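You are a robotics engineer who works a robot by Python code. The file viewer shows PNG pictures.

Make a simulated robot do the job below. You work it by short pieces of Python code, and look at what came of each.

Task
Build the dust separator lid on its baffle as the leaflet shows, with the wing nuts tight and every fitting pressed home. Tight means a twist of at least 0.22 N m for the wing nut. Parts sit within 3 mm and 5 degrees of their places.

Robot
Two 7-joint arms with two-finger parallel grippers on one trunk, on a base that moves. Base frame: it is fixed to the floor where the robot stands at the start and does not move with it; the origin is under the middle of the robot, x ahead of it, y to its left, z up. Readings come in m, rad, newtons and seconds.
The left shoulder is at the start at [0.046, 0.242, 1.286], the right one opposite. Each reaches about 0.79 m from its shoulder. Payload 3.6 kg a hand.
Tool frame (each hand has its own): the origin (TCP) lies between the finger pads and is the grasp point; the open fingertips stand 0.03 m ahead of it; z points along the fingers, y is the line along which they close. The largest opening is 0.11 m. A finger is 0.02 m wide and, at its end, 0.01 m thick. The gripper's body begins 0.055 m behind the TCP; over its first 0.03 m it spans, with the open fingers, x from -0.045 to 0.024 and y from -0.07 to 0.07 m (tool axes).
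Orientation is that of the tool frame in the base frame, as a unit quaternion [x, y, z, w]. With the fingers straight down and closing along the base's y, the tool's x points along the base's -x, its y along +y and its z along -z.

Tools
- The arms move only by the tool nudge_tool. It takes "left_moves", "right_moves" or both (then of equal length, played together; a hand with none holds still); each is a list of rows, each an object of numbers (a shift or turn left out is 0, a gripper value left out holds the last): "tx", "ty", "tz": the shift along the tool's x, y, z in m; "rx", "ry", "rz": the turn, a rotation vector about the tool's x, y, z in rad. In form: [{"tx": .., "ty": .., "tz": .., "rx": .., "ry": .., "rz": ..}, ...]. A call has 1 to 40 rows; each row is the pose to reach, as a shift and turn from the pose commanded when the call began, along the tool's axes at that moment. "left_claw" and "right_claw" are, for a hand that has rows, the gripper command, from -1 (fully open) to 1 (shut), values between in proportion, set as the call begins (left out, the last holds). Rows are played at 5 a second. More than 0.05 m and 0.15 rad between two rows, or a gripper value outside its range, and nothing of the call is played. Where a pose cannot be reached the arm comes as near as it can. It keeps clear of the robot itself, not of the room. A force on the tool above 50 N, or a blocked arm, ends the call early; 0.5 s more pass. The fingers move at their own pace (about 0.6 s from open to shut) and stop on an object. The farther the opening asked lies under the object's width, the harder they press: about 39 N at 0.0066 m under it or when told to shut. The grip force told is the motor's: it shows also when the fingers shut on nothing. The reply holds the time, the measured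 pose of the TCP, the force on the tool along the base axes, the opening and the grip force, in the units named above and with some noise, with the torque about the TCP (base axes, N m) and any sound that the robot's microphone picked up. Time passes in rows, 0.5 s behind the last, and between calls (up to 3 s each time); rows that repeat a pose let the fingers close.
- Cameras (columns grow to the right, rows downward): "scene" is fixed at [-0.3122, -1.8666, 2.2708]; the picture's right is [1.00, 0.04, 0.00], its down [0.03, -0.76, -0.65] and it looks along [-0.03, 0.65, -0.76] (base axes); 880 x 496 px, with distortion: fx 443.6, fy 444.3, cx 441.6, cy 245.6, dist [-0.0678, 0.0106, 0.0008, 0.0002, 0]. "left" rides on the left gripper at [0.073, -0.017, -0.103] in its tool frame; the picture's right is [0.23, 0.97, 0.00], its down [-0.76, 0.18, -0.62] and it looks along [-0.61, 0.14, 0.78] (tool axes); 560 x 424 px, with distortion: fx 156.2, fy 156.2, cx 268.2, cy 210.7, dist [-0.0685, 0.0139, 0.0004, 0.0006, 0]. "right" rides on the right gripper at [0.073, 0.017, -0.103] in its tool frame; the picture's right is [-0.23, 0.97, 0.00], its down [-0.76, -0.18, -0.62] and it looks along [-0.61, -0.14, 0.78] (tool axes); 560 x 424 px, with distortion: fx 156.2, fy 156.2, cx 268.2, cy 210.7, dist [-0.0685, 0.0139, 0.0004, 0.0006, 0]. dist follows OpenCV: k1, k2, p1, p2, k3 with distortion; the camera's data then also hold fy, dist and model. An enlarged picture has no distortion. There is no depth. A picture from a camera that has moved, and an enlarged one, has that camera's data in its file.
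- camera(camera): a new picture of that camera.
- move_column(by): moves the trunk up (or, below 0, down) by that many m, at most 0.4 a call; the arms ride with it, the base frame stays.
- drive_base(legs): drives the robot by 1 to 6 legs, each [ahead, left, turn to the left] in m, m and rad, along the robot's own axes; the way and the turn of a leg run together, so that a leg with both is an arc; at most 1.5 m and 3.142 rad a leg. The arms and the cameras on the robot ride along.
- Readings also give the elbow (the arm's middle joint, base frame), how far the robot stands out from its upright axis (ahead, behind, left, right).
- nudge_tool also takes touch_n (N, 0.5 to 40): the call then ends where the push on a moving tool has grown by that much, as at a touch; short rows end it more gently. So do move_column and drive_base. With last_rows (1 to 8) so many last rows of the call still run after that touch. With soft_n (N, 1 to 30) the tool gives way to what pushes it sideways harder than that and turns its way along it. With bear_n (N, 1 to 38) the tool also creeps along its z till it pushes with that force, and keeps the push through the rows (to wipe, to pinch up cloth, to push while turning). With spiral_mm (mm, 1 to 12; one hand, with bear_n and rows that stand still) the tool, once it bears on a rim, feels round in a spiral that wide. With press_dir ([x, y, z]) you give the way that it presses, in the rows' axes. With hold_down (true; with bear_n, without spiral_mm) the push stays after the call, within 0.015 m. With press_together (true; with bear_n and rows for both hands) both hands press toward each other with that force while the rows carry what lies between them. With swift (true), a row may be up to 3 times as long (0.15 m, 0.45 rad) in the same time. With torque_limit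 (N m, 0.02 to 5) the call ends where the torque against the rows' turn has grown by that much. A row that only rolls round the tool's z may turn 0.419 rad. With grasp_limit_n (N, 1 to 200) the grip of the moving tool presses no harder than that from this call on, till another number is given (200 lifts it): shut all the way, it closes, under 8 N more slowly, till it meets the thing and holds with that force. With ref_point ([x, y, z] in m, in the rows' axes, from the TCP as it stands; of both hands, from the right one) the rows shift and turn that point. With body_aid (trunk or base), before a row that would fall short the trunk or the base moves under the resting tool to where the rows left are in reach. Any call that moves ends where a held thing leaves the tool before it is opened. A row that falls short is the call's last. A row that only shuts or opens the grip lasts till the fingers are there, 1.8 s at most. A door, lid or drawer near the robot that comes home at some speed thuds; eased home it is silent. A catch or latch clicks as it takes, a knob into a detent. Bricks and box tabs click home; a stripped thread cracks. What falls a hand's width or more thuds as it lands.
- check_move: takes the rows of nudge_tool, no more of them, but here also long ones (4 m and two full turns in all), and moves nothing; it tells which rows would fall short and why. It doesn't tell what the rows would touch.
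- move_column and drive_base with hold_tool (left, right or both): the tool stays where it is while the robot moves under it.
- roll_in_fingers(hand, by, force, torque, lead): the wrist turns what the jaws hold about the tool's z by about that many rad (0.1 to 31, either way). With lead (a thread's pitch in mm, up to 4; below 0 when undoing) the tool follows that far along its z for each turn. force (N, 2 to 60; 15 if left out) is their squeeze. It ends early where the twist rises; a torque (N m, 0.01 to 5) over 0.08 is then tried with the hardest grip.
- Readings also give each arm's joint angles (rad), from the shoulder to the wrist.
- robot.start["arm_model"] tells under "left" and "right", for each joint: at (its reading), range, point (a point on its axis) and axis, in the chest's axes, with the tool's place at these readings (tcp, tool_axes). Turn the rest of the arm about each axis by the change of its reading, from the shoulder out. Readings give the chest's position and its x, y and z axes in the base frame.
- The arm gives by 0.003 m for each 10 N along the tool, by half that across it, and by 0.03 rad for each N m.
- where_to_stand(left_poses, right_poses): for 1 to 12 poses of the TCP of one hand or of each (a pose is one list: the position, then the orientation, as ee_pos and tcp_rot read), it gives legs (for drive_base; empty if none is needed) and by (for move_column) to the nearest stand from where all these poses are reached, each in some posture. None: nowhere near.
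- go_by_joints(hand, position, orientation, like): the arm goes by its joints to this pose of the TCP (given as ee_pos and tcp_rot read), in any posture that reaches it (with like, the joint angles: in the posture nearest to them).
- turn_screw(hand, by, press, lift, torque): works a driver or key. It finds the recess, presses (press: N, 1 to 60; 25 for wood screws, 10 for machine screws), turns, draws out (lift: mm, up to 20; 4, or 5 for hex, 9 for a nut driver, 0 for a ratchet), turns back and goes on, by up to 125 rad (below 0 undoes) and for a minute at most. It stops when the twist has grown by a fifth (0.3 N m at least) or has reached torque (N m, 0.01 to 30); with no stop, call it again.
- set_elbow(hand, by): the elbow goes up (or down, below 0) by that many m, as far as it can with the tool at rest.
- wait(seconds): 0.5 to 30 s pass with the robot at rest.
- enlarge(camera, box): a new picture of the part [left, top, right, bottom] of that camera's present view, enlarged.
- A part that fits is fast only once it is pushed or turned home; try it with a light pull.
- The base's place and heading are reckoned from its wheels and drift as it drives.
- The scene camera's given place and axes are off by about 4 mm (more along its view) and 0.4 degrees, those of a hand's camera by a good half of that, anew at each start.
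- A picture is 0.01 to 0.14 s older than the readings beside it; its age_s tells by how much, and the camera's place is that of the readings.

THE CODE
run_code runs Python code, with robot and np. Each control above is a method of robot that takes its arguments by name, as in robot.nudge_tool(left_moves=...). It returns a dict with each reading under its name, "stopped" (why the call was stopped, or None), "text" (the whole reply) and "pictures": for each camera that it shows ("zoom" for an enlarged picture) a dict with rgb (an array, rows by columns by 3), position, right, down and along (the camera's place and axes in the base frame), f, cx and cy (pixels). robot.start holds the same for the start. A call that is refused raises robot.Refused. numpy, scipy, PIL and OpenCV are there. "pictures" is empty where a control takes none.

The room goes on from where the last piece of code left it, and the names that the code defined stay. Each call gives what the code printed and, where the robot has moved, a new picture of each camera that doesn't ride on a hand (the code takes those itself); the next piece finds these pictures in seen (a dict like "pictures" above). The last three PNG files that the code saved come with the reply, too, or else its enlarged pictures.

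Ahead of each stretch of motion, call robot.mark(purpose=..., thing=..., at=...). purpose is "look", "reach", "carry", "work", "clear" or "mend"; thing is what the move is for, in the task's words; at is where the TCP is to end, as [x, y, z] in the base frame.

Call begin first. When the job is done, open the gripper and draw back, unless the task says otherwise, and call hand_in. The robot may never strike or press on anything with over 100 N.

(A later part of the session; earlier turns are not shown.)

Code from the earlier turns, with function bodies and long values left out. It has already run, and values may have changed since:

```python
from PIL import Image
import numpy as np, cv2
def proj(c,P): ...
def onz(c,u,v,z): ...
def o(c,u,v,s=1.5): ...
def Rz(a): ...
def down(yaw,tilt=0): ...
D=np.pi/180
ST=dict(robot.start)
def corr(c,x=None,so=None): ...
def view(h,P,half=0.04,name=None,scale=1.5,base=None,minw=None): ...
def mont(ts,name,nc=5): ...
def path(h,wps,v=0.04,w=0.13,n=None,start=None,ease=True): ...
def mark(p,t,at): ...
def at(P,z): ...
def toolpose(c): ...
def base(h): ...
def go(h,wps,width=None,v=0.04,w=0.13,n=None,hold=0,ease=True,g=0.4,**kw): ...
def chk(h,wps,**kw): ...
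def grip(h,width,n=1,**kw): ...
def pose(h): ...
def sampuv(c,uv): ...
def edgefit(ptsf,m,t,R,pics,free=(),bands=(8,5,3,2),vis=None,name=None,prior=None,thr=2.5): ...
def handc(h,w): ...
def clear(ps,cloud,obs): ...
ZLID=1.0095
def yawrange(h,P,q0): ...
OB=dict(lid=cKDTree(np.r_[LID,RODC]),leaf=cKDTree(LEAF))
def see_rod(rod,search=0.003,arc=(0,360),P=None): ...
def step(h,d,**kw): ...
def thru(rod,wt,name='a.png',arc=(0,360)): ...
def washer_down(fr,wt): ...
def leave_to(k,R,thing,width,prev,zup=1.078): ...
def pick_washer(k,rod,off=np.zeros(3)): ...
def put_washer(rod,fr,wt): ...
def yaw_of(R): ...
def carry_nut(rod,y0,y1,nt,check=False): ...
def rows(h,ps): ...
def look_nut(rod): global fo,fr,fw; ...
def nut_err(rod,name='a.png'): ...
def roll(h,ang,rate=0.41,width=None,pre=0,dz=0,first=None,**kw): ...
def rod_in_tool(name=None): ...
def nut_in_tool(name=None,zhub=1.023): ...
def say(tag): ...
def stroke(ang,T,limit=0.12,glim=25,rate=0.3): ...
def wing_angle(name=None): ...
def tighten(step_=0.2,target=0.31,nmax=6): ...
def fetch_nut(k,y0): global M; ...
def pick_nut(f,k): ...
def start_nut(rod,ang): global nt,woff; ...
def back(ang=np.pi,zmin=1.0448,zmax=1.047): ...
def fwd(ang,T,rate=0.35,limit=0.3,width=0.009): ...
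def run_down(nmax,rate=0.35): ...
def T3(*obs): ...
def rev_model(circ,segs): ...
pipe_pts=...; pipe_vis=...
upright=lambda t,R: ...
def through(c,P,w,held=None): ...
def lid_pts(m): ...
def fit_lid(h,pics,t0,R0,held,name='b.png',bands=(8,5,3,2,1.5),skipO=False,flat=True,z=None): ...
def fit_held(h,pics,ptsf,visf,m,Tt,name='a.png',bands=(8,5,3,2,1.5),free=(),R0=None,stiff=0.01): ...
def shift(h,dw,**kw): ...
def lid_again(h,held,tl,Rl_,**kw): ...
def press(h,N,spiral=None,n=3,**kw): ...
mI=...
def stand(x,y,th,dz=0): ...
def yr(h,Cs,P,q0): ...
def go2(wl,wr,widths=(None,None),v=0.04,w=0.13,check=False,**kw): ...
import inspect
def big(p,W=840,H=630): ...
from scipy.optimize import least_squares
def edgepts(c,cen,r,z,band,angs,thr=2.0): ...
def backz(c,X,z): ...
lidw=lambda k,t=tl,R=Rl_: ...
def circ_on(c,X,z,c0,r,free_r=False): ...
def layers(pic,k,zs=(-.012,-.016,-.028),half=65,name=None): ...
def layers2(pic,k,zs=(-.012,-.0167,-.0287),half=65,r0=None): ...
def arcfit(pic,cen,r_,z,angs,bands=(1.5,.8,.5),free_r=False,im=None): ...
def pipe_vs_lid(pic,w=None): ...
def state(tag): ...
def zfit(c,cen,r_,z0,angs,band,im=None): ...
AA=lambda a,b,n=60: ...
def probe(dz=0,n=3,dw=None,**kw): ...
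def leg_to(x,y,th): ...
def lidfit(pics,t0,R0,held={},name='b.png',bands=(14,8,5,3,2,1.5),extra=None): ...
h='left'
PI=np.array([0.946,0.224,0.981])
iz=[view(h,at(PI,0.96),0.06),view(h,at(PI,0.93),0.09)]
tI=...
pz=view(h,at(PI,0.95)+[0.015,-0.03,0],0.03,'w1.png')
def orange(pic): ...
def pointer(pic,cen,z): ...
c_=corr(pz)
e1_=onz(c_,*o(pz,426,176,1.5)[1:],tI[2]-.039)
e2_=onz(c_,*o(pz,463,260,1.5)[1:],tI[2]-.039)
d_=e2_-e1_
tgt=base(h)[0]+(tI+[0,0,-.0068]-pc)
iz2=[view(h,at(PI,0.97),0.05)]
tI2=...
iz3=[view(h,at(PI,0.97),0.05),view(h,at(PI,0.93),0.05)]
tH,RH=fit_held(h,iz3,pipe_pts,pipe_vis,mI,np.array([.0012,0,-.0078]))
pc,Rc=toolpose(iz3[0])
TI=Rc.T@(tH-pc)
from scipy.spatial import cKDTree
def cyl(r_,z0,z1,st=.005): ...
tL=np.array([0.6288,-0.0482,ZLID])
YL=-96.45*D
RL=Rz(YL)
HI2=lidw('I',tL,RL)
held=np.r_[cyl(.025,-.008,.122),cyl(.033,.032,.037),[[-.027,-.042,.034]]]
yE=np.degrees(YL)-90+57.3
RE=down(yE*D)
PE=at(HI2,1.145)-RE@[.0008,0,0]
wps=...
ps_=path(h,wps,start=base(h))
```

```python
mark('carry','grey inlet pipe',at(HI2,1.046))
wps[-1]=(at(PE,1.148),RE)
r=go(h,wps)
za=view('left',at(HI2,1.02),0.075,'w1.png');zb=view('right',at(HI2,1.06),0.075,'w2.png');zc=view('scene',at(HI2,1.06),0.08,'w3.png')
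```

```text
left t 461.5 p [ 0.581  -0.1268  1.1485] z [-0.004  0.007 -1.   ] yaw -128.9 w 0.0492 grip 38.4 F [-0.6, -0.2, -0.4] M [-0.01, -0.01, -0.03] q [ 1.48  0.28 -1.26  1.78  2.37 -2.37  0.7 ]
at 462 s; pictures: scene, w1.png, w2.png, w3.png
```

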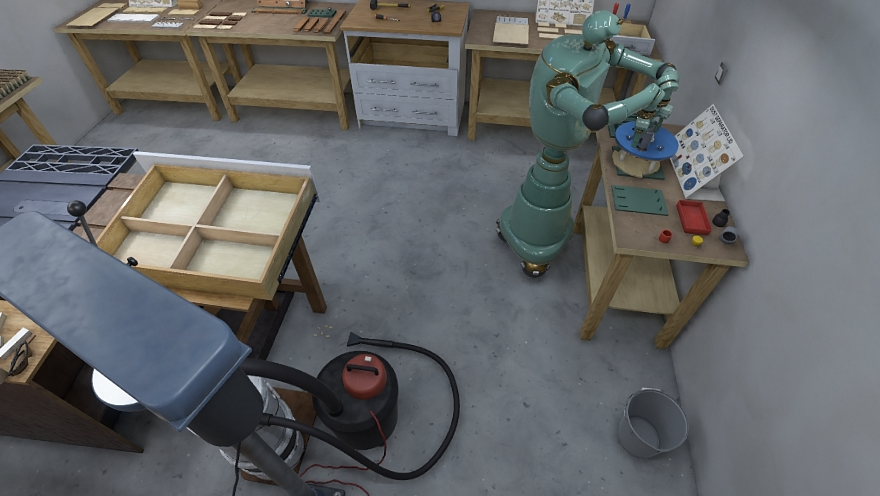

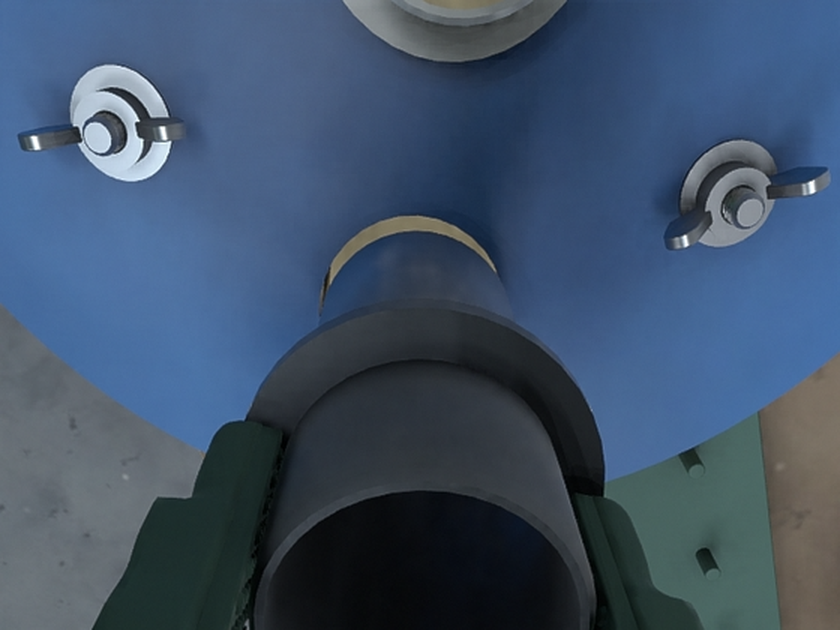

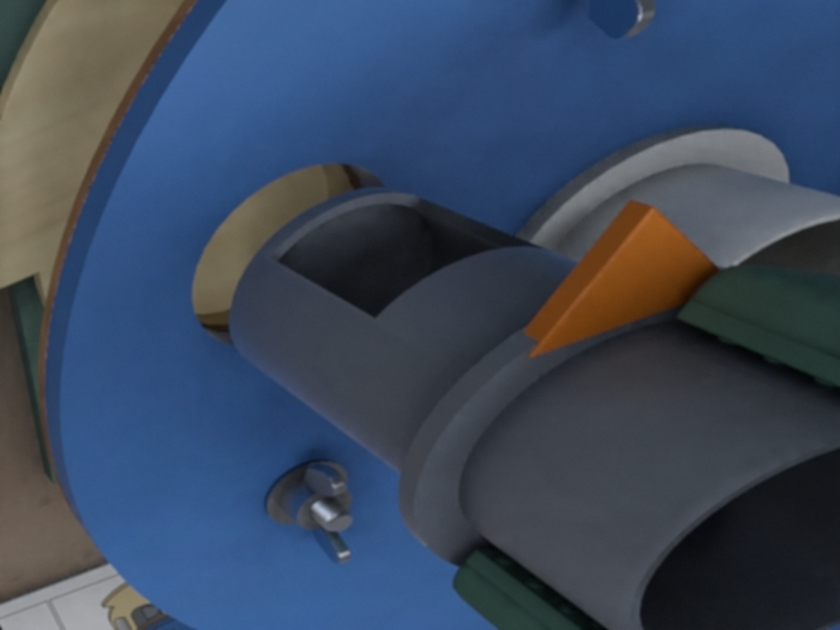

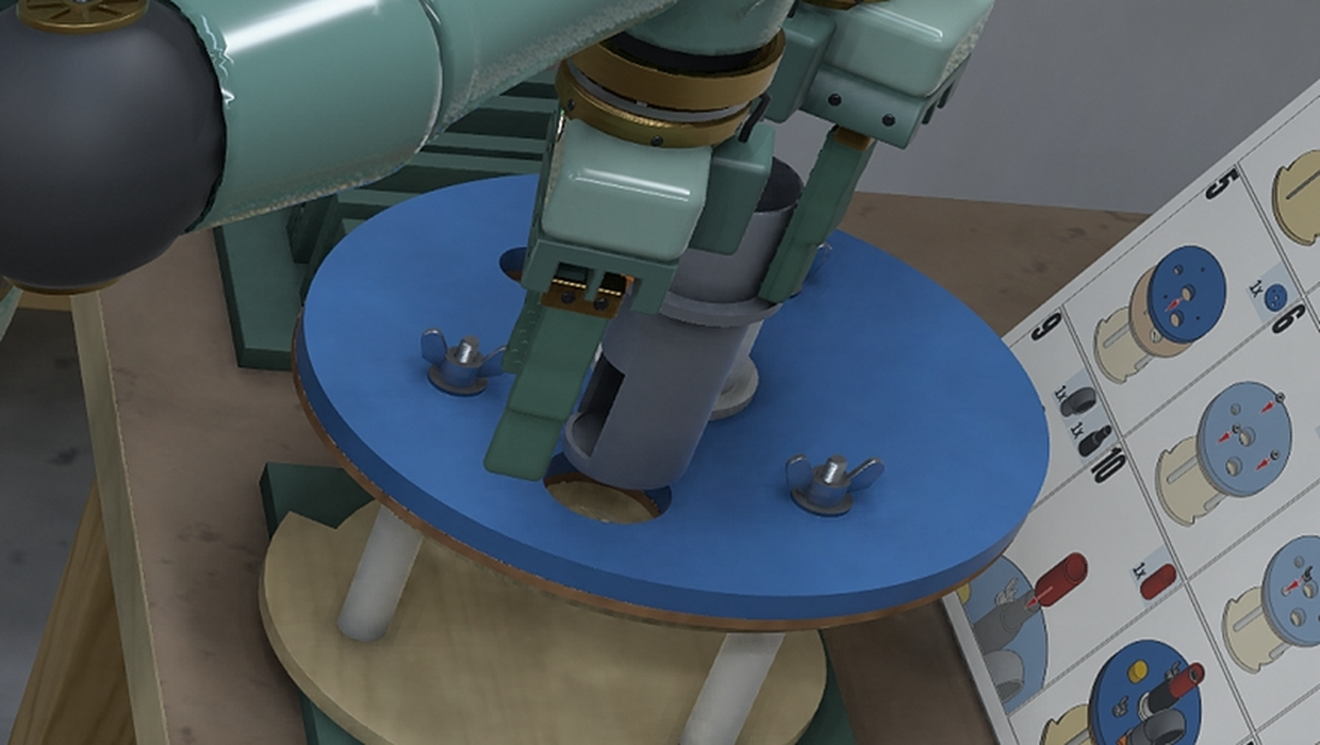

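```python
def ring3(cen,r_,angs): return np.c_[cen[0]+r_*np.cos(angs),cen[1]+r_*np.sin(angs),np.full(len(angs),cen[2])]
def pxmm_(c,P): return c['f']/((np.array(P)-c['position'])@c['along'])/1000
def occl(c,P,solids):
    a=c['position'];d=a-P;d/=np.linalg.norm(d,axis=1)[:,None];X=P[:,None]+np.arange(.0015,.2,.001)[None,:,None]*d[:,None];hid=np.zeros(len(P),bool)
    for (cx,cy,z0,z1,r_) in solids: hid|=((np.hypot(X[...,0]-cx,X[...,1]-cy)<r_)&(X[...,2]>z0)&(X[...,2]<z1)).any(1)
    return hid
def handocc(c,P):
    hid=np.zeros(len(P),bool);a=c['position'];d=a-P;L=np.linalg.norm(d,axis=1);d/=L[:,None];s=np.arange(.001,.5,.002);X=P[:,None]+s[None,:,None]*d[:,None];inside=s[None]<L[:,None]-.03
    for hh in ('left','right'):
        p,R=pose(hh) if hh!=c['name'] else toolpose(c);Q=(X-p)@R;w=ST[hh+'_width'];x,y,z=Q[...,0],np.abs(Q[...,1]),Q[...,2]
        m=((np.abs(x)<.0125)&(y>w/2-.002)&(y<w/2+.018)&(z<.032)&(z>-.056))|((x>-.047)&(x<.026)&(y<.075)&(z<-.054)&(z>-.13))
        if hh!=c['name']: m|=((x>0)&(x<.1)&(y<.045)&(z<-.085)&(z>-.145))|((np.hypot(x,y)<.055)&(z<-.12)&(z>-.25))
        hid|=(m&inside).any(1)
    return hid
def relfit(pics,ref,rings,solids,name='a.png',bands=(2.0,1.0,.5),zprior=None,show=True):
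    """ref: list of (centre3, r, arc or None) known rings; rings: list of (centre3, r, half-arc facing the camera or None) whose centres are sought"""
    cs=[corr(p) for p in pics];sh=np.zeros((len(cs),2));cen=np.array([g[0] for g in rings],float);nR=len(rings)
    for b in bands:
        data=[]
        for i,c in enumerate(cs):
            Hh,Ww=c['rgb'].shape[:2]
            for j,(C0,r_,ha) in enumerate([(g[0],g[1],g[2]) for g in ref]+[(cen[k],rings[k][1],rings[k][2]) for k in range(nR)]):
                a0=np.arctan2(*(c['position']-C0)[1::-1]);A=a0+np.radians(np.arange(-180,180,3.) if ha is None else np.arange(-ha,ha+1,3.) if ha>0 else 180+np.arange(ha,-ha+1,3.))
                P=ring3(C0,r_,A);uv=proj(c,P)+sh[i];ok=(uv[:,0]>8)&(uv[:,0]<Ww-9)&(uv[:,1]>8)&(uv[:,1]<Hh-9)&~occl(c,P,solids(cen,j-len(ref)))&~handocc(c,P)
                if ok.sum()<4: continue
                A=A[ok];uv=uv[ok];d=proj(c,ring3(C0,r_,A+1e-3))+sh[i]-uv;nn=np.c_[-d[:,1],d[:,0]];nn/=np.linalg.norm(nn,axis=1)[:,None]
                bd=max(1.5,b*pxmm_(c,C0));s=np.linspace(-bd,bd,int(10*bd)+1);X=uv[:,None]+s[None,:,None]*nn[:,None]
                g=np.linalg.norm(sampuv(c,X+.7*nn[:,None])-sampuv(c,X-.7*nn[:,None]),axis=-1);jj=(g*np.exp(-.5*(s/bd/1.3)**2)).argmax(1);gm=g[np.arange(len(A)),jj];k=(gm>1.5)&(jj>0)&(jj<len(s)-1)
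                data.append((i,j-len(ref),C0,r_,A[k],X[np.arange(len(A)),jj][k],nn[k],np.minimum(1,gm[k]/8)**.5/max(pxmm_(c,C0),2)))
        def f(x):
            s_=x[:2*len(cs)].reshape(-1,2);ce=x[2*len(cs):].reshape(-1,3)*1e-3
            r=[w*((proj(cs[i],ring3(C0 if j<0 else ce[j],r_,A))+s_[i]-X)*nn).sum(1) for i,j,C0,r_,A,X,nn,w in data]+[s_.ravel()*.003,(ce-np.array([g[0] for g in rings])).ravel()*10]
            if zprior: r.append(zprior(ce))
            return np.concatenate(r)
        s=least_squares(f,np.r_[sh.ravel(),cen.ravel()*1e3],loss='cauchy',f_scale=max(.12,b/5));sh=s.x[:2*len(cs)].reshape(-1,2);cen=s.x[2*len(cs):].reshape(-1,3)*1e-3
    if show:
        ims=[]
        for i,c in enumerate(cs):
            k=840/c['rgb'].shape[1];im=cv2.resize(c['rgb'],None,fx=k,fy=k,interpolation=cv2.INTER_CUBIC);im=np.ascontiguousarray(np.pad(im,((0,max(0,630-im.shape[0])),(0,0),(0,0)))[:630,:840])
            for ii,j,C0,r_,A,X,nn,w in data:
                if ii==i and len(A):
                    for u in proj(c,ring3(C0 if j<0 else cen[j],r_,A))+sh[i]: cv2.circle(im,(int(round((u[0]+.5)*k-.5)),int(round((u[1]+.5)*k-.5))),1,(255,0,0) if j<0 else (0,255,0),-1)
            ims.append(im)
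        mont(ims,name,2)
    print('n',[(d[0],d[1],len(d[4])) for d in data],'med mm %.3f'%np.median(np.abs(s.fun)),'shift px',sh.round(1).tolist())
    for k in range(nR): print('  ring',k,'minus ref mm',((cen[k]-ref[0][0])*1e3).round(2))
    return cen
def inlet_meas(pics=None):
    p_,R_=pose('left');top=p_+R_@TI;ax=-R_[:,2]
    pics=pics or [view('left',at(HI2,1.02),0.06),view('right',at(HI2,(top[2]-.04+1.0)/2),0.07),view('scene',at(HI2,1.05),0.06)]
    sol=lambda cen,j:[(cen[0][0],cen[0][1],cen[0][2]+(.0005 if j==0 else -.001),cen[1][2]+.04,.0245 if j>=0 else .0265),(cen[1][0],cen[1][1],cen[1][2]-.0055,cen[1][2]-(.0005 if j==1 else -.001),.0325 if j==1 else .0345),(tL[0],tL[1],ZLID,ZLID+.046,.0265)]
    return relfit(pics,[(HI2,.0256,None),(tL+[0,0,.005],.033,90)],[(top-.130*ax,.025,80),(top-.040*ax,.033,80)],sol,zprior=lambda ce:np.array([(ce[1][2]-ce[0][2]-.090)*3000])),pics
cen_,pics_=inlet_meas()
```

```text
n [(0, -2, 30), (0, 0, 25), (0, 1, 46), (1, -2, 65), (1, -1, 32), (1, 0, 52), (1, 1, 42), (2, -2, 56), (2, -1, 16), (2, 0, 49), (2, 1, 3)] med mm 0.057 shift px [[-7.3, 1.4], [4.2, 1.1], [0.6, -0.8]]
  ring 0 minus ref mm [ 2.03  0.76 15.98]
  ring 1 minus ref mm [ 9.70e-01 -5.00e-02  1.06e+02]
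at 462 s; pictures: a.png
```

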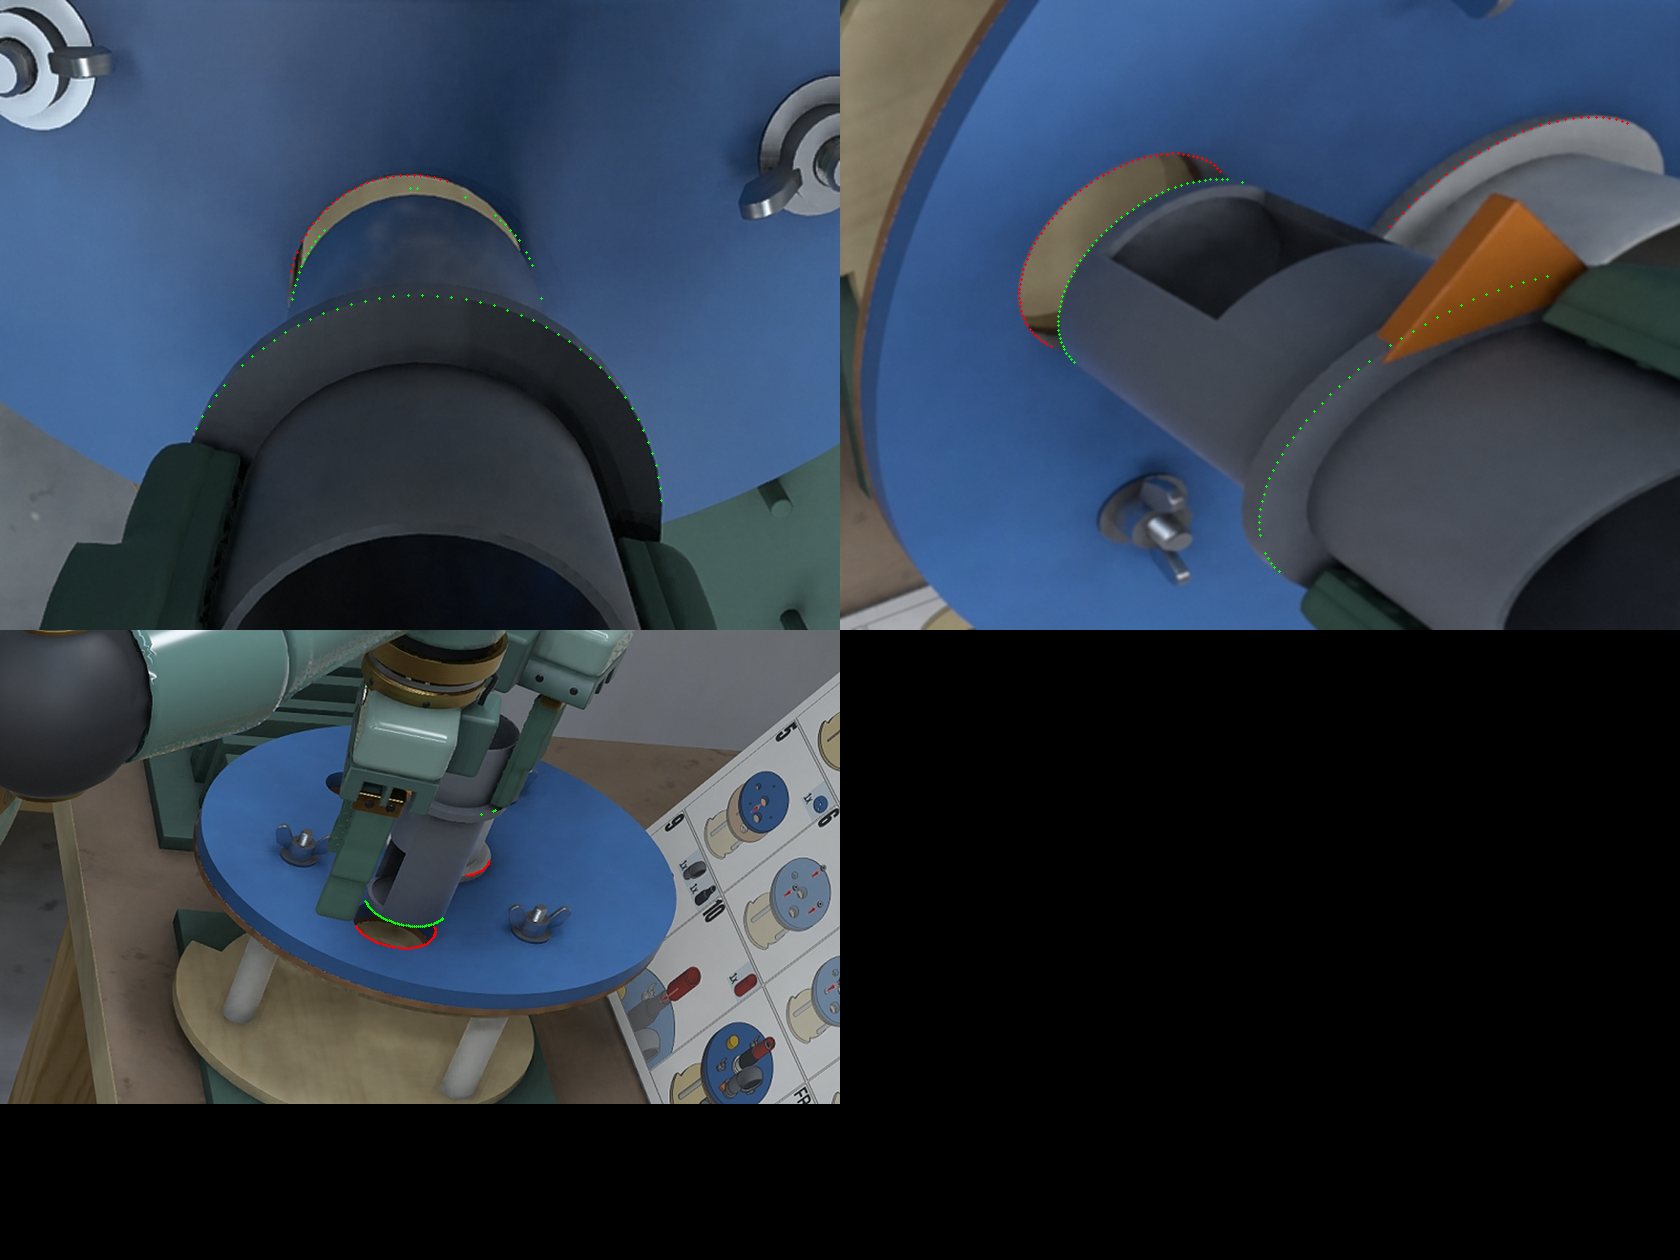

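```python
def inlet_meas(pics=None,init=None,bands=(3,3,2,1,.5),which=None):
    p_,R_=pose('left');top=p_+R_@TI;ax=-R_[:,2]
    pics=pics or [view('left',at(HI2,1.02),0.06),view('right',at(HI2,(top[2]-.04+1.0)/2),0.07),view('scene',at(HI2,1.05),0.06)]
    sol=lambda cen,j:[(cen[0][0],cen[0][1],cen[0][2]+(.0005 if j==0 else -.001),cen[1][2]+.04,.0245 if j>=0 else .0265),(cen[1][0],cen[1][1],cen[1][2]-.0055,cen[1][2]-(.0005 if j==1 else -.001),.0325 if j==1 else .0345),(tL[0],tL[1],ZLID,ZLID+.046,.0265)]
    b0=top-.130*ax if init is None else HI2+np.array(init)*1e-3
    return relfit(pics if which is None else [pics[i] for i in which],[(HI2,.0256,None),(tL+[0,0,.005],.033,90)],[(b0,.025,80),(top-.040*ax,.033,80)],sol,bands=bands,zprior=lambda ce:np.array([(ce[1][2]-ce[0][2]-.090)*3000])),pics
cen_,_=inlet_meas(pics_,which=[1,2])
cen_,_=inlet_meas(pics_,init=[1,-0.7,17.5])
```

```text
n [(0, -2, 66), (0, -1, 32), (0, 0, 52), (0, 1, 40), (1, -2, 56), (1, -1, 16), (1, 0, 49), (1, 1, 4)] med mm 0.046 shift px [[4.1, 1.0], [0.6, -0.9]]
  ring 0 minus ref mm [ 2.45  1.07 15.46]
  ring 1 minus ref mm [  1.92   0.16 105.44]
n [(0, -2, 37), (0, 0, 50), (0, 1, 44), (1, -2, 65), (1, -1, 32), (1, 0, 52), (1, 1, 42), (2, -2, 57), (2, -1, 17), (2, 0, 48), (2, 1, 3)] med mm 0.060 shift px [[-7.4, 1.4], [4.9, 1.1], [0.6, -0.7]]
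  ring 0 minus ref mm [ 1.3   0.11 16.9 ]
  ring 1 minus ref mm [  1.01  -0.11 105.87]
at 462 s; pictures: a.png
```

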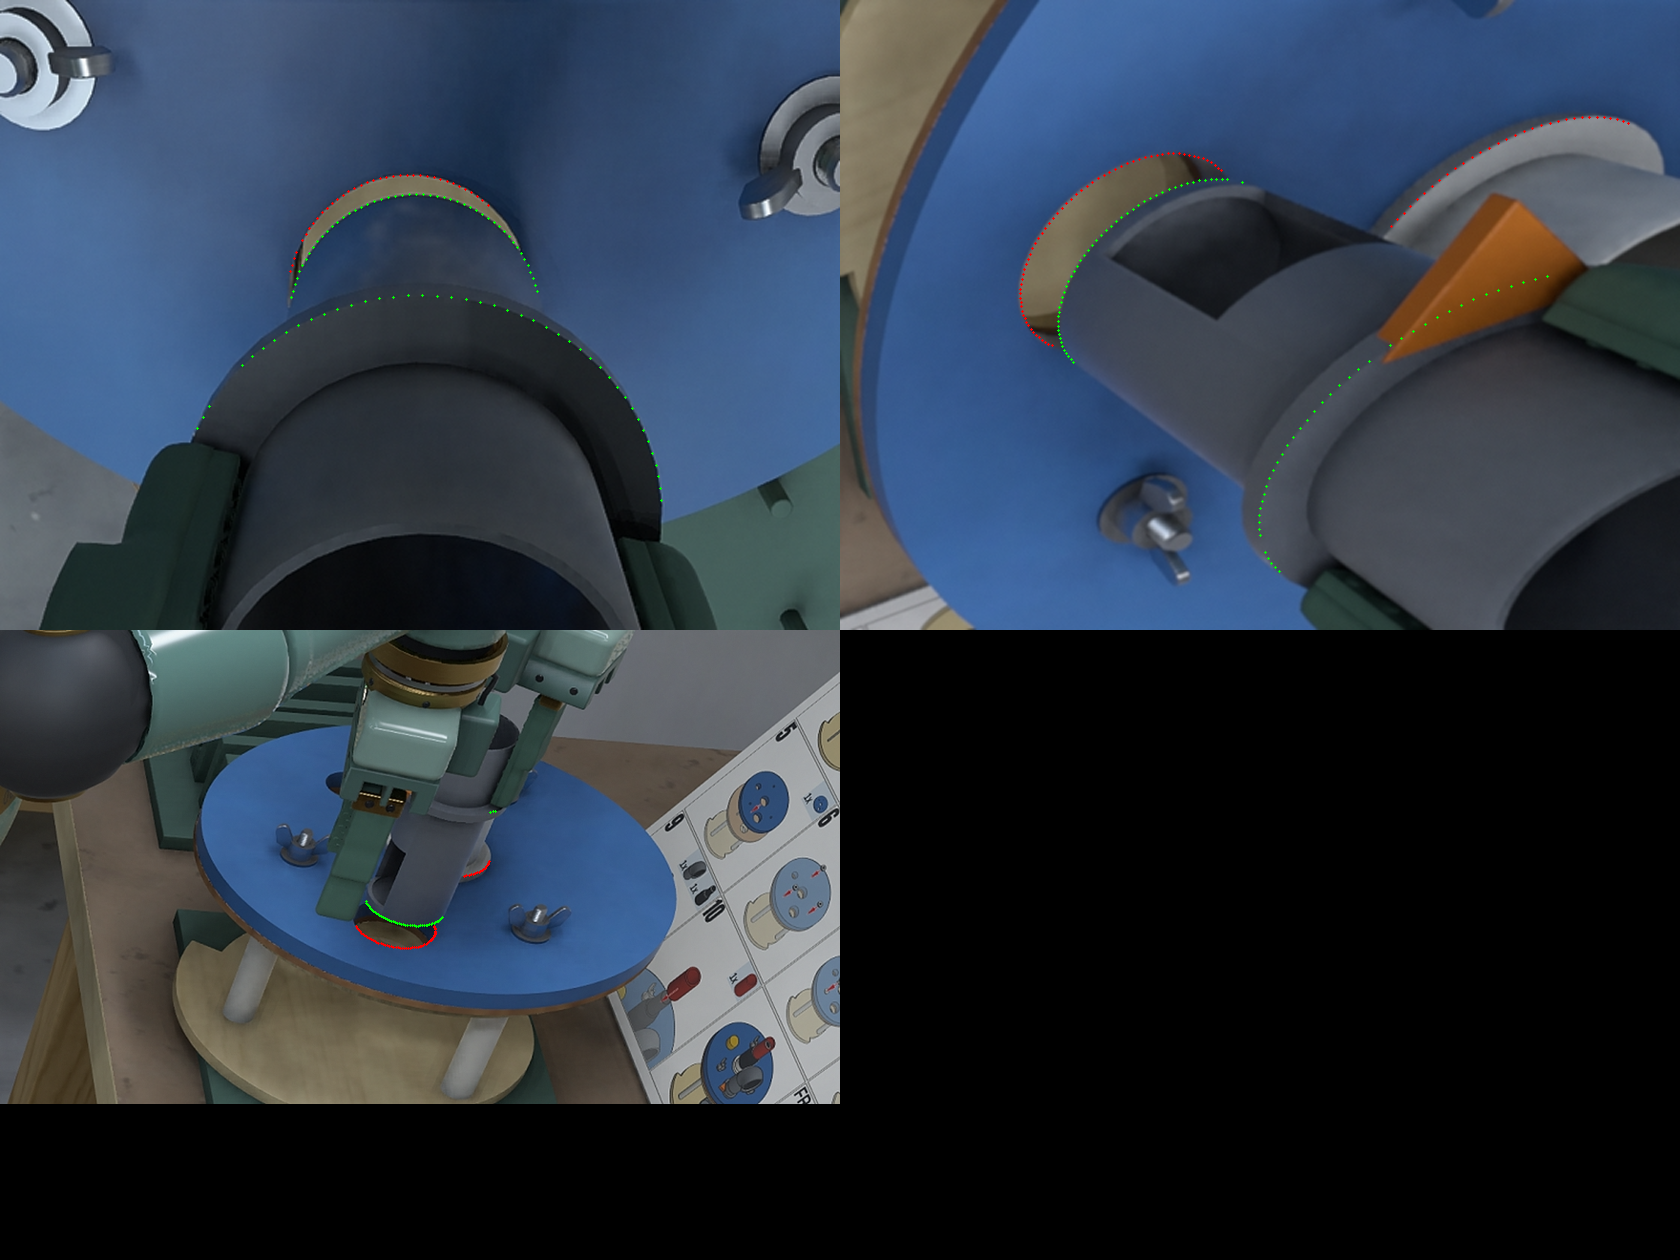

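```python
c_=corr(zb);zc_=cen_[1][2]+.001+(-.0021+.0021)
for dz in (0,.002):
    b1=onz(c_,*o(zb,530,357,1.5)[1:],zc_+dz);b2=onz(c_,*o(zb,718,270,1.5)[1:],zc_+dz);tp=onz(c_,*o(zb,650,205,1.5)[1:],zc_+dz-.001);d_=b2-b1
    print('base normal %.1f'%(np.degrees(np.arctan2(d_[1],d_[0]))+90),'len',np.linalg.norm(d_).round(4),'mid->tip %.1f'%(np.degrees(np.arctan2(*(tp-(b1+b2)/2)[1::-1]))%360),'want %.1f'%((np.degrees(YL)-90)%360))
r=shift(h,[-.0011,0,-.0135],v=0.008)
cen_,pics_=inlet_meas(init=[0.2,0,3.4])
```

```text
base normal 182.6 len 0.0283 mid->tip 168.3 want 173.6
base normal 182.6 len 0.0279 mid->tip 168.2 want 173.6
left t 462.6 p [ 0.5806 -0.1267  1.1352] z [-0.002  0.006 -1.   ] yaw -128.9 w 0.0492 grip 39.3 F [0.5, 0.1, -1.4] M [0.0, -0.04, 0.01] q [ 1.42  0.27 -1.25  1.78  2.33 -2.39  0.71]
n [(0, 0, 51), (0, 1, 44), (1, -1, 27), (1, 0, 54), (1, 1, 38), (2, -2, 20), (2, -1, 18), (2, 0, 45), (2, 1, 4)] med mm 0.060 shift px [[-1.0, -7.9], [5.3, 0.8], [1.1, -1.0]]
  ring 0 minus ref mm [-0.93 -1.09  0.26]
  ring 1 minus ref mm [-0.18  0.12 93.83]
at 463 s; pictures: scene, a.png
```

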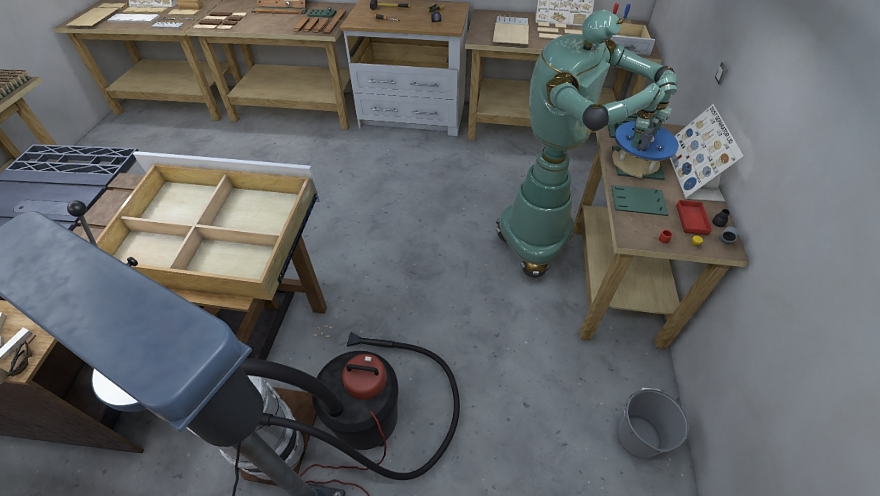

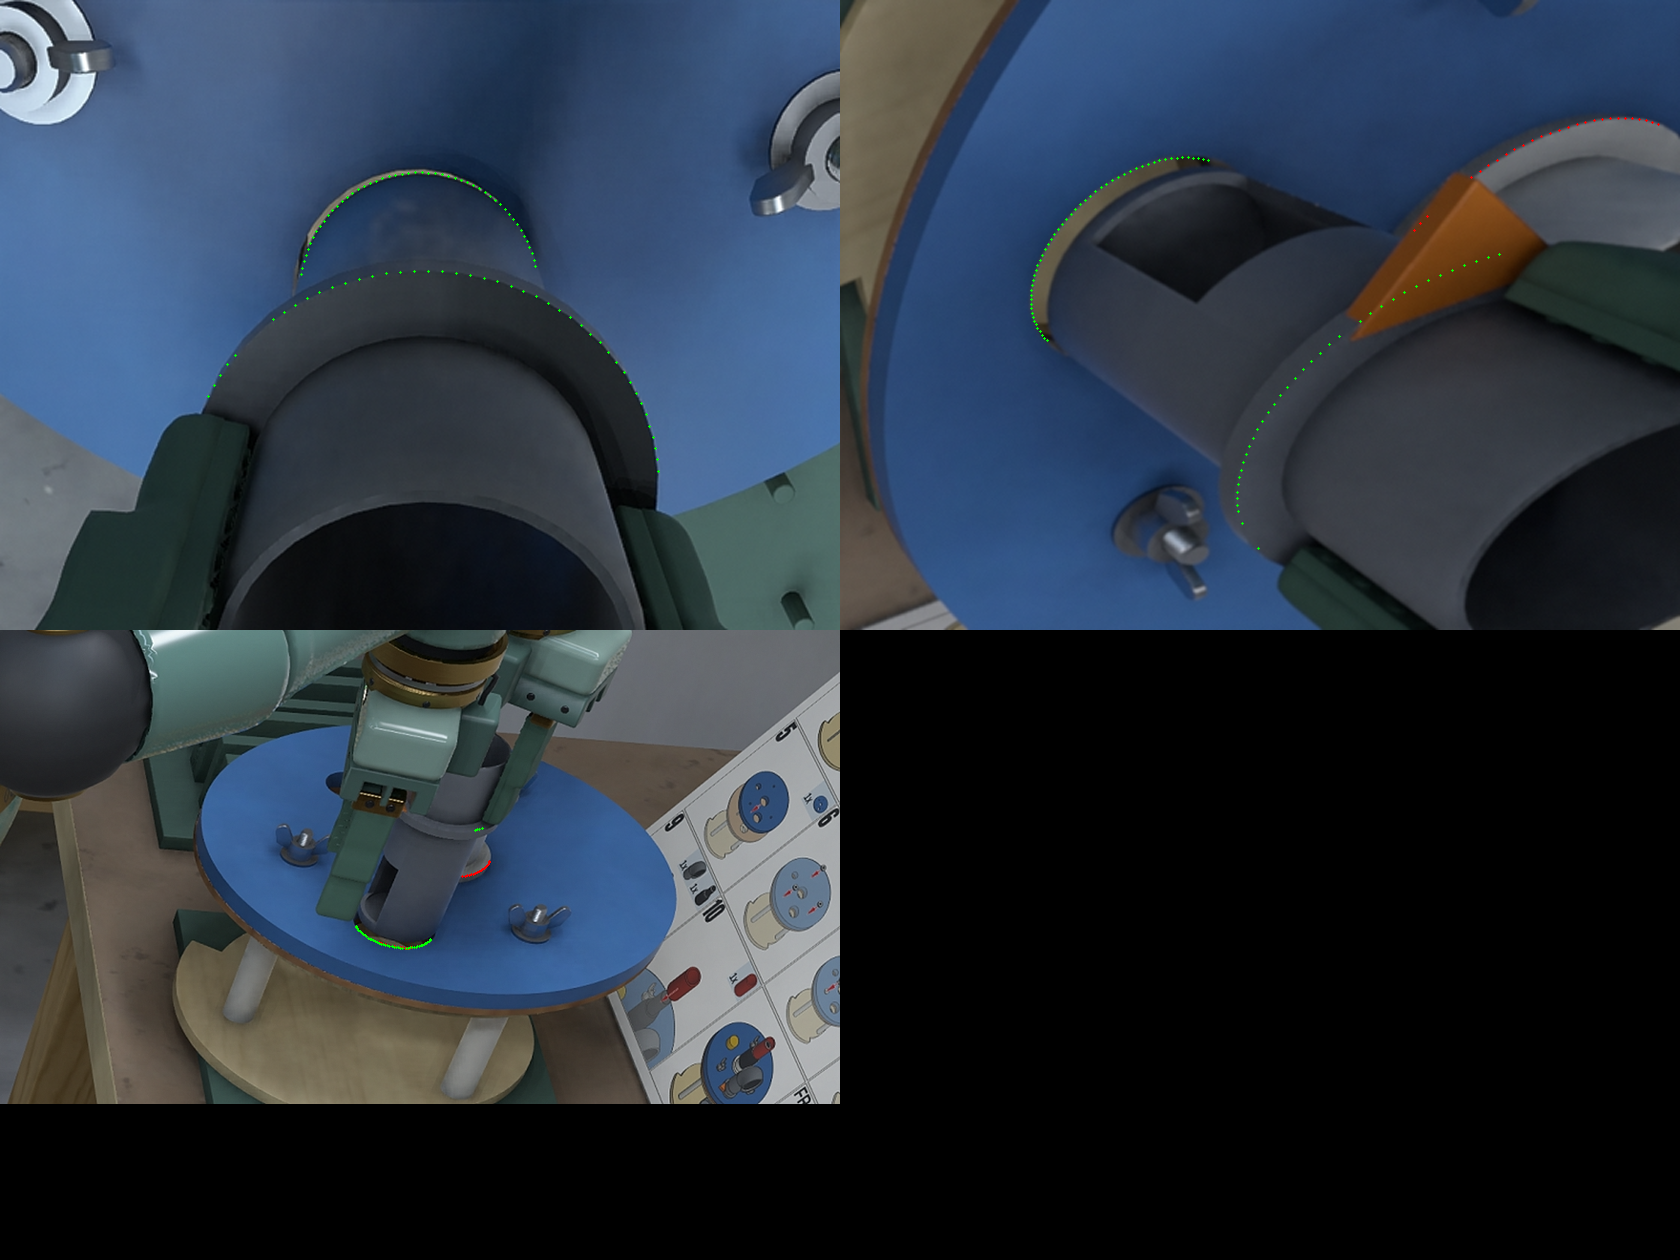

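```python
src=inspect.getsource(relfit).replace("show=True):","show=True,sh0=None):").replace("sh=np.zeros((len(cs),2));","sh=np.zeros((len(cs),2)) if sh0 is None else np.array(sh0,float);").replace("    return cen","    relfit.sh=sh;return cen")
exec(src);RELSRC=src
def inlet_meas(pics,init,bands=(1.2,1,.6,.5),sh0=None):
    b0=HI2+np.array(init)*1e-3
    sol=lambda cen,j:[(cen[0][0],cen[0][1],cen[0][2]+(.0005 if j==0 else .001),cen[1][2]+.04,.0245),(cen[1][0],cen[1][1],cen[1][2]-.0055,cen[1][2]-(.0005 if j==1 else -.001),.0325 if j==1 else .0335),(tL[0],tL[1],ZLID,ZLID+.046,.0265)]
    return relfit(pics,[(HI2,.0256,75),(tL+[0,0,.005],.033,90)],[(b0,.025,75),(b0+[0,0,.089],.033,80)],sol,bands=bands,sh0=sh0,zprior=lambda ce:np.array([(ce[1][2]-ce[0][2]-.089)*3000]))
cen_=inlet_meas(pics_,[0.4,0,3.6],sh0=[[-6.5,0],[5,1],[.6,-.8]],bands=(.9,.8,.6,.5))
for dz in (0,.002):
    f_=lambda u,v:onz(c_,*o(zb,u,v,1.5)[1:],zc_+dz)
    b1,tp,s2,b3=f_(530,357),f_(650,205),f_(718,270),f_(677,315);un=lambda v:v/np.linalg.norm(v);bis=un(tp-b1)+un(tp-s2)
    print('bisector %.1f'%(np.degrees(np.arctan2(bis[1],bis[0]))%360),'base normal %.1f'%(np.degrees(np.arctan2(*(b3-b1)[1::-1]))+90))
```

```text
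n [(0, -2, 34), (0, 0, 51), (0, 1, 45), (1, -2, 51), (1, -1, 27), (1, 0, 51), (1, 1, 42), (2, -2, 43), (2, -1, 18), (2, 0, 43), (2, 1, 3)] med mm 0.061 shift px [[-5.9, 1.0], [4.0, 1.0], [0.6, -0.8]]
  ring 0 minus ref mm [1.58 1.01 3.77]
  ring 1 minus ref mm [ 1.25  0.82 92.68]
bisector 174.4 base normal 167.8
bisector 174.4 base normal 167.8
at 463 s; pictures: a.png
```

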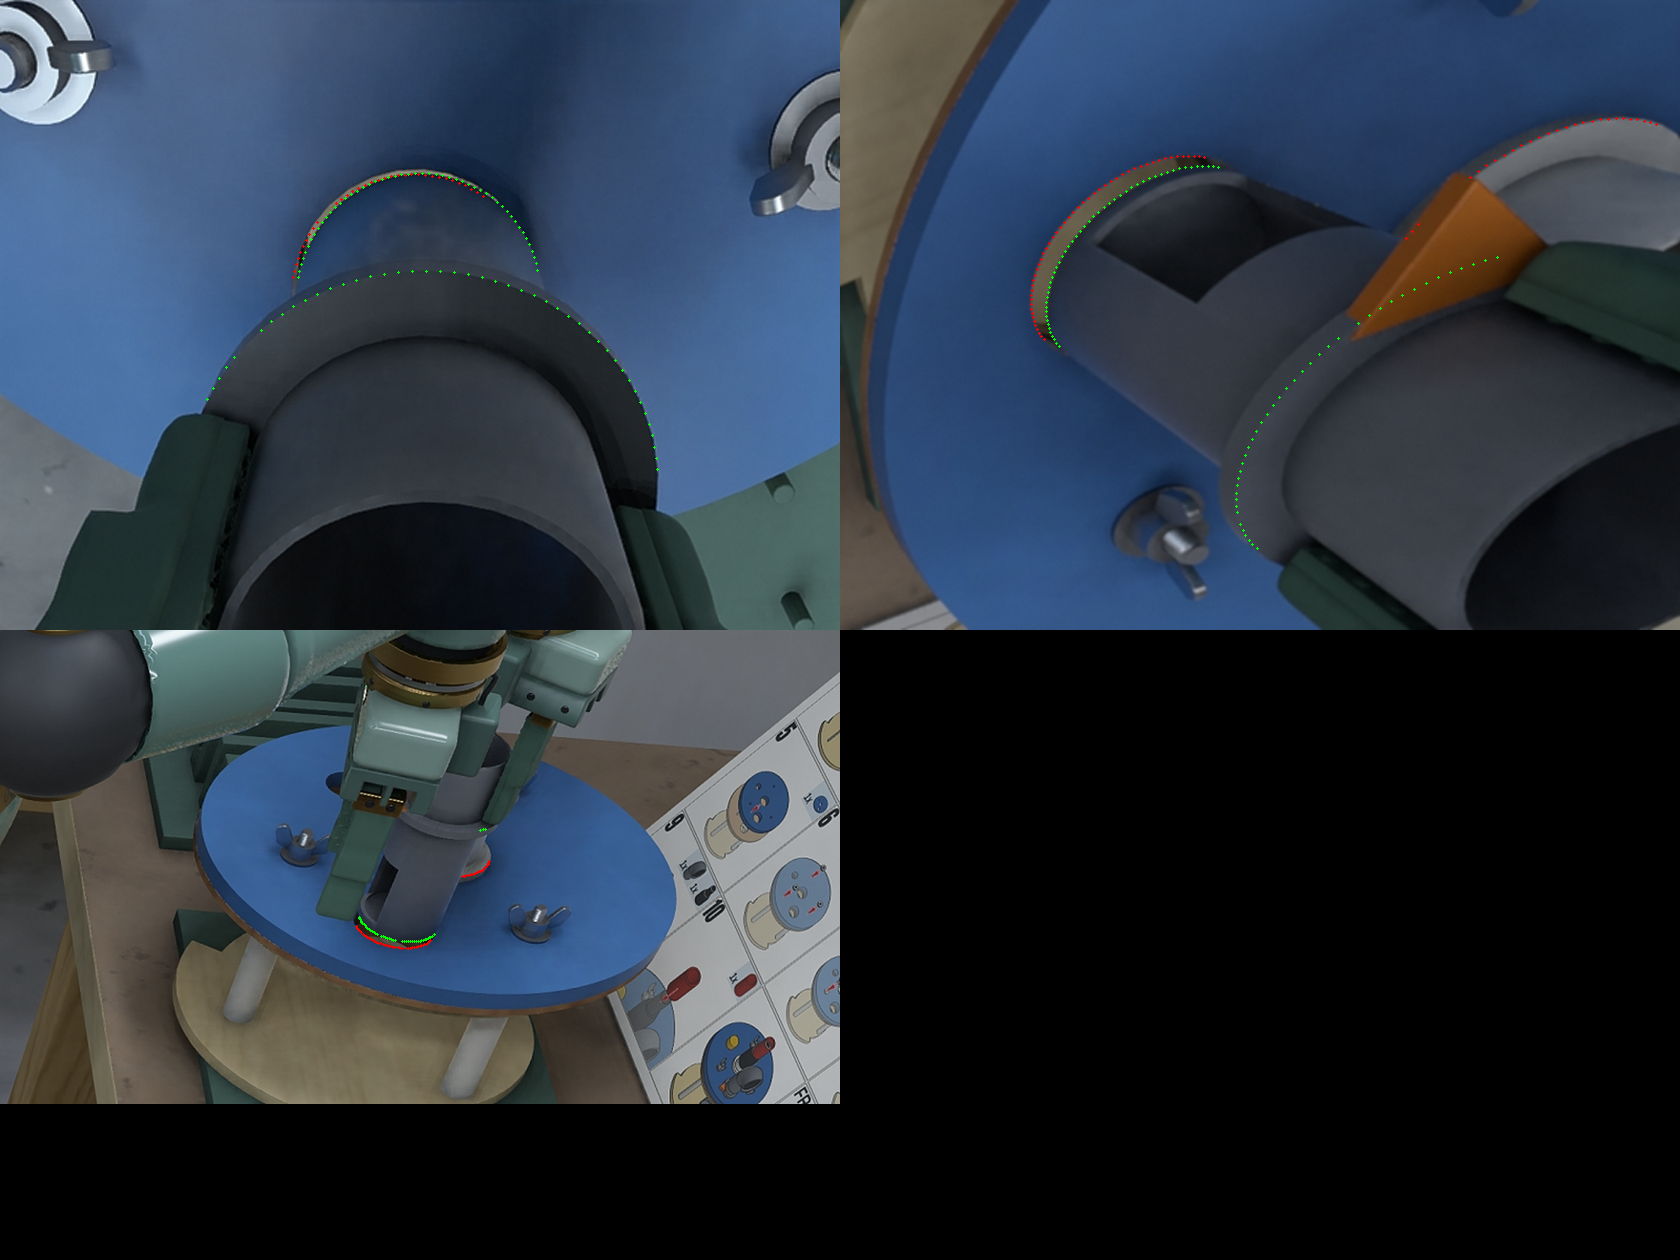

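```python
cen_=inlet_meas(pics_,[0.9,0.2,4.0],sh0=[[-7.0,-1.3],[4.5,1],[.6,-.8]],bands=(.3,.3,.3))
Image.open('a.png').crop((260,140,580,320)).resize((1280,720),Image.BICUBIC).save('a.png')
```

```text
n [(0, -2, 40), (0, 0, 51), (0, 1, 46), (1, -2, 51), (1, -1, 27), (1, 0, 50), (1, 1, 41), (2, -2, 44), (2, -1, 18), (2, 0, 43), (2, 1, 4)] med mm 0.054 shift px [[-6.1, -0.8], [4.2, 0.9], [0.6, -0.8]]
  ring 0 minus ref mm [1.42 0.66 4.17]
  ring 1 minus ref mm [ 1.18  0.56 92.9 ]
at 463 s; pictures: a.png
```

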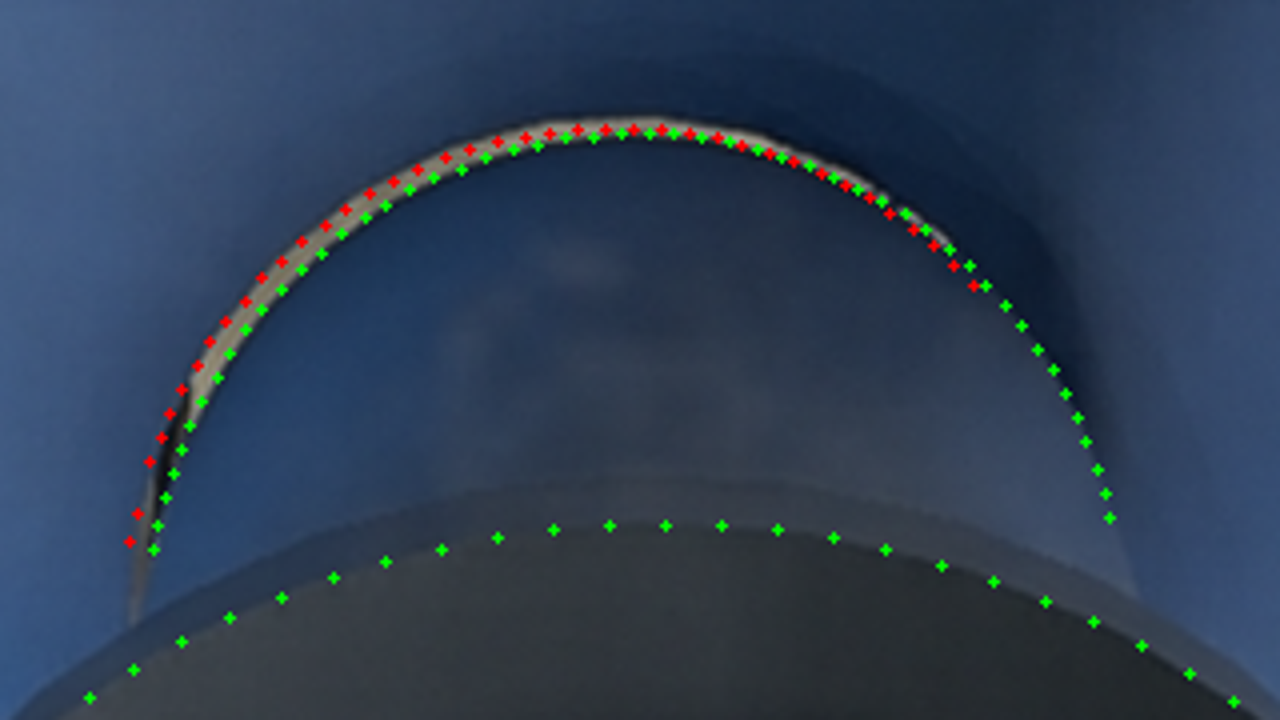

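```python
p0,R0=base(h);q0=p0+[-.0010,-.0003,0]
r=go(h,[(q0+[0,0,-.002],R0),(q0+[0,0,-.02],R0),(q0+[0,0,-.083],R0)],v=0.006,touch_n=15)
print(r.get('stopped'))
zb=view('right',at(HI2,1.03),0.06,'w2.png')
```

```text
left t 466.4 p [ 0.579  -0.1273  1.0518] z [ 0.003 -0.001 -1.   ] yaw -128.9 w 0.0492 grip 38.8 F [-1.5, 1.2, -0.1] M [0.07, 0.05, 0.03] q [ 1.18  0.26 -1.23  1.77  2.04 -2.35  0.6 ]
None
at 466 s; pictures: scene, w2.png
```

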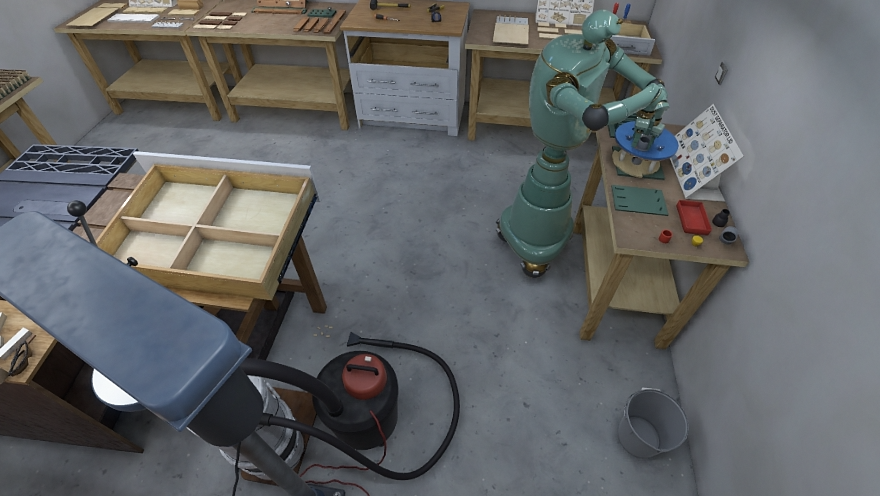

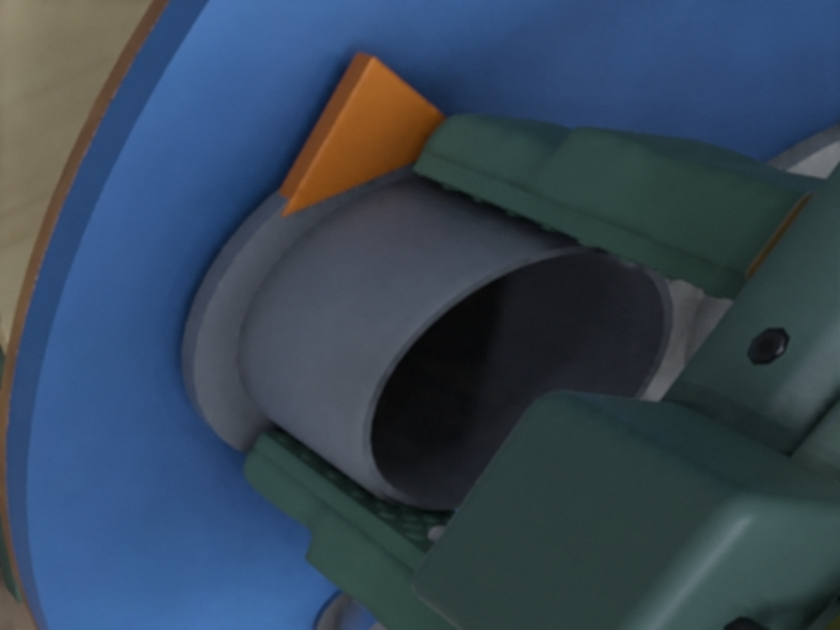

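```python
c_=corr(zb);zcol=pose(h)[0][2]-.032
a0=np.arctan2(*(c_['position']-HI2)[1::-1]);cc,rr_,e_,n_=arcfit(zb,HI2,.033,zcol,a0+np.radians(np.arange(-15,70,2.)),bands=(2,1,.5));print(cc,e_,n_,zcol)
for nm,uv,dz in (('corner',(284,215),.001),('tip top',(373,57),.001),('tip top',(373,57),0),('tip bottom',(358,53),-.004),('tip bottom',(358,53),-.005)):
    P_=onz(c_,*o(zb,*uv,1.5)[1:],zcol+dz)[:2]-cc;print(nm,dz,'r %.4f az %.1f'%(np.linalg.norm(P_),np.degrees(np.arctan2(P_[1],P_[0]))%360))
print('corner should be',173.6+29.9)
```

```text
[ 0.5813826  -0.12629177] 5.730489860918814e-05 41 1.0198172081232324
corner 0.001 r 0.0317 az 203.1
tip top 0.001 r 0.0498 az 174.1
tip top 0 r 0.0494 az 173.5
tip bottom -0.004 r 0.0494 az 173.8
tip bottom -0.005 r 0.0490 az 173.1
corner should be 203.5
at 466 s; pictures: none, as the robot has not moved
```

```python
mark('work','grey inlet pipe',at(HI2,1.046))
p0,R0=base(h)
r=go(h,[(at(p0,1.047),R0)],n=2,hold=7,bear_n=25)
zb=view('right',at(HI2,1.02),0.06,'w2.png')
cc,rr_,e_,n_=arcfit(zb,HI2,.033,ZLID+.005,a0+np.radians(np.arange(-15,70,2.)),bands=(2,1,.5));print(cc,e_,n_)
```

```text
left t 468.4 p [ 0.579  -0.1272  1.047 ] z [ 0.     0.001 -1.   ] yaw -129.0 w 0.0492 grip 39.0 F [0.6, 3.8, 23.4] M [0.36, 0.22, 0.0] q [ 1.17  0.26 -1.23  1.76  2.02 -2.34  0.59]
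  >> ['heard: snap']
[ 0.58160127 -0.12636922] 4.4672042231089226e-05 41
at 468 s; pictures: scene, w2.png
```

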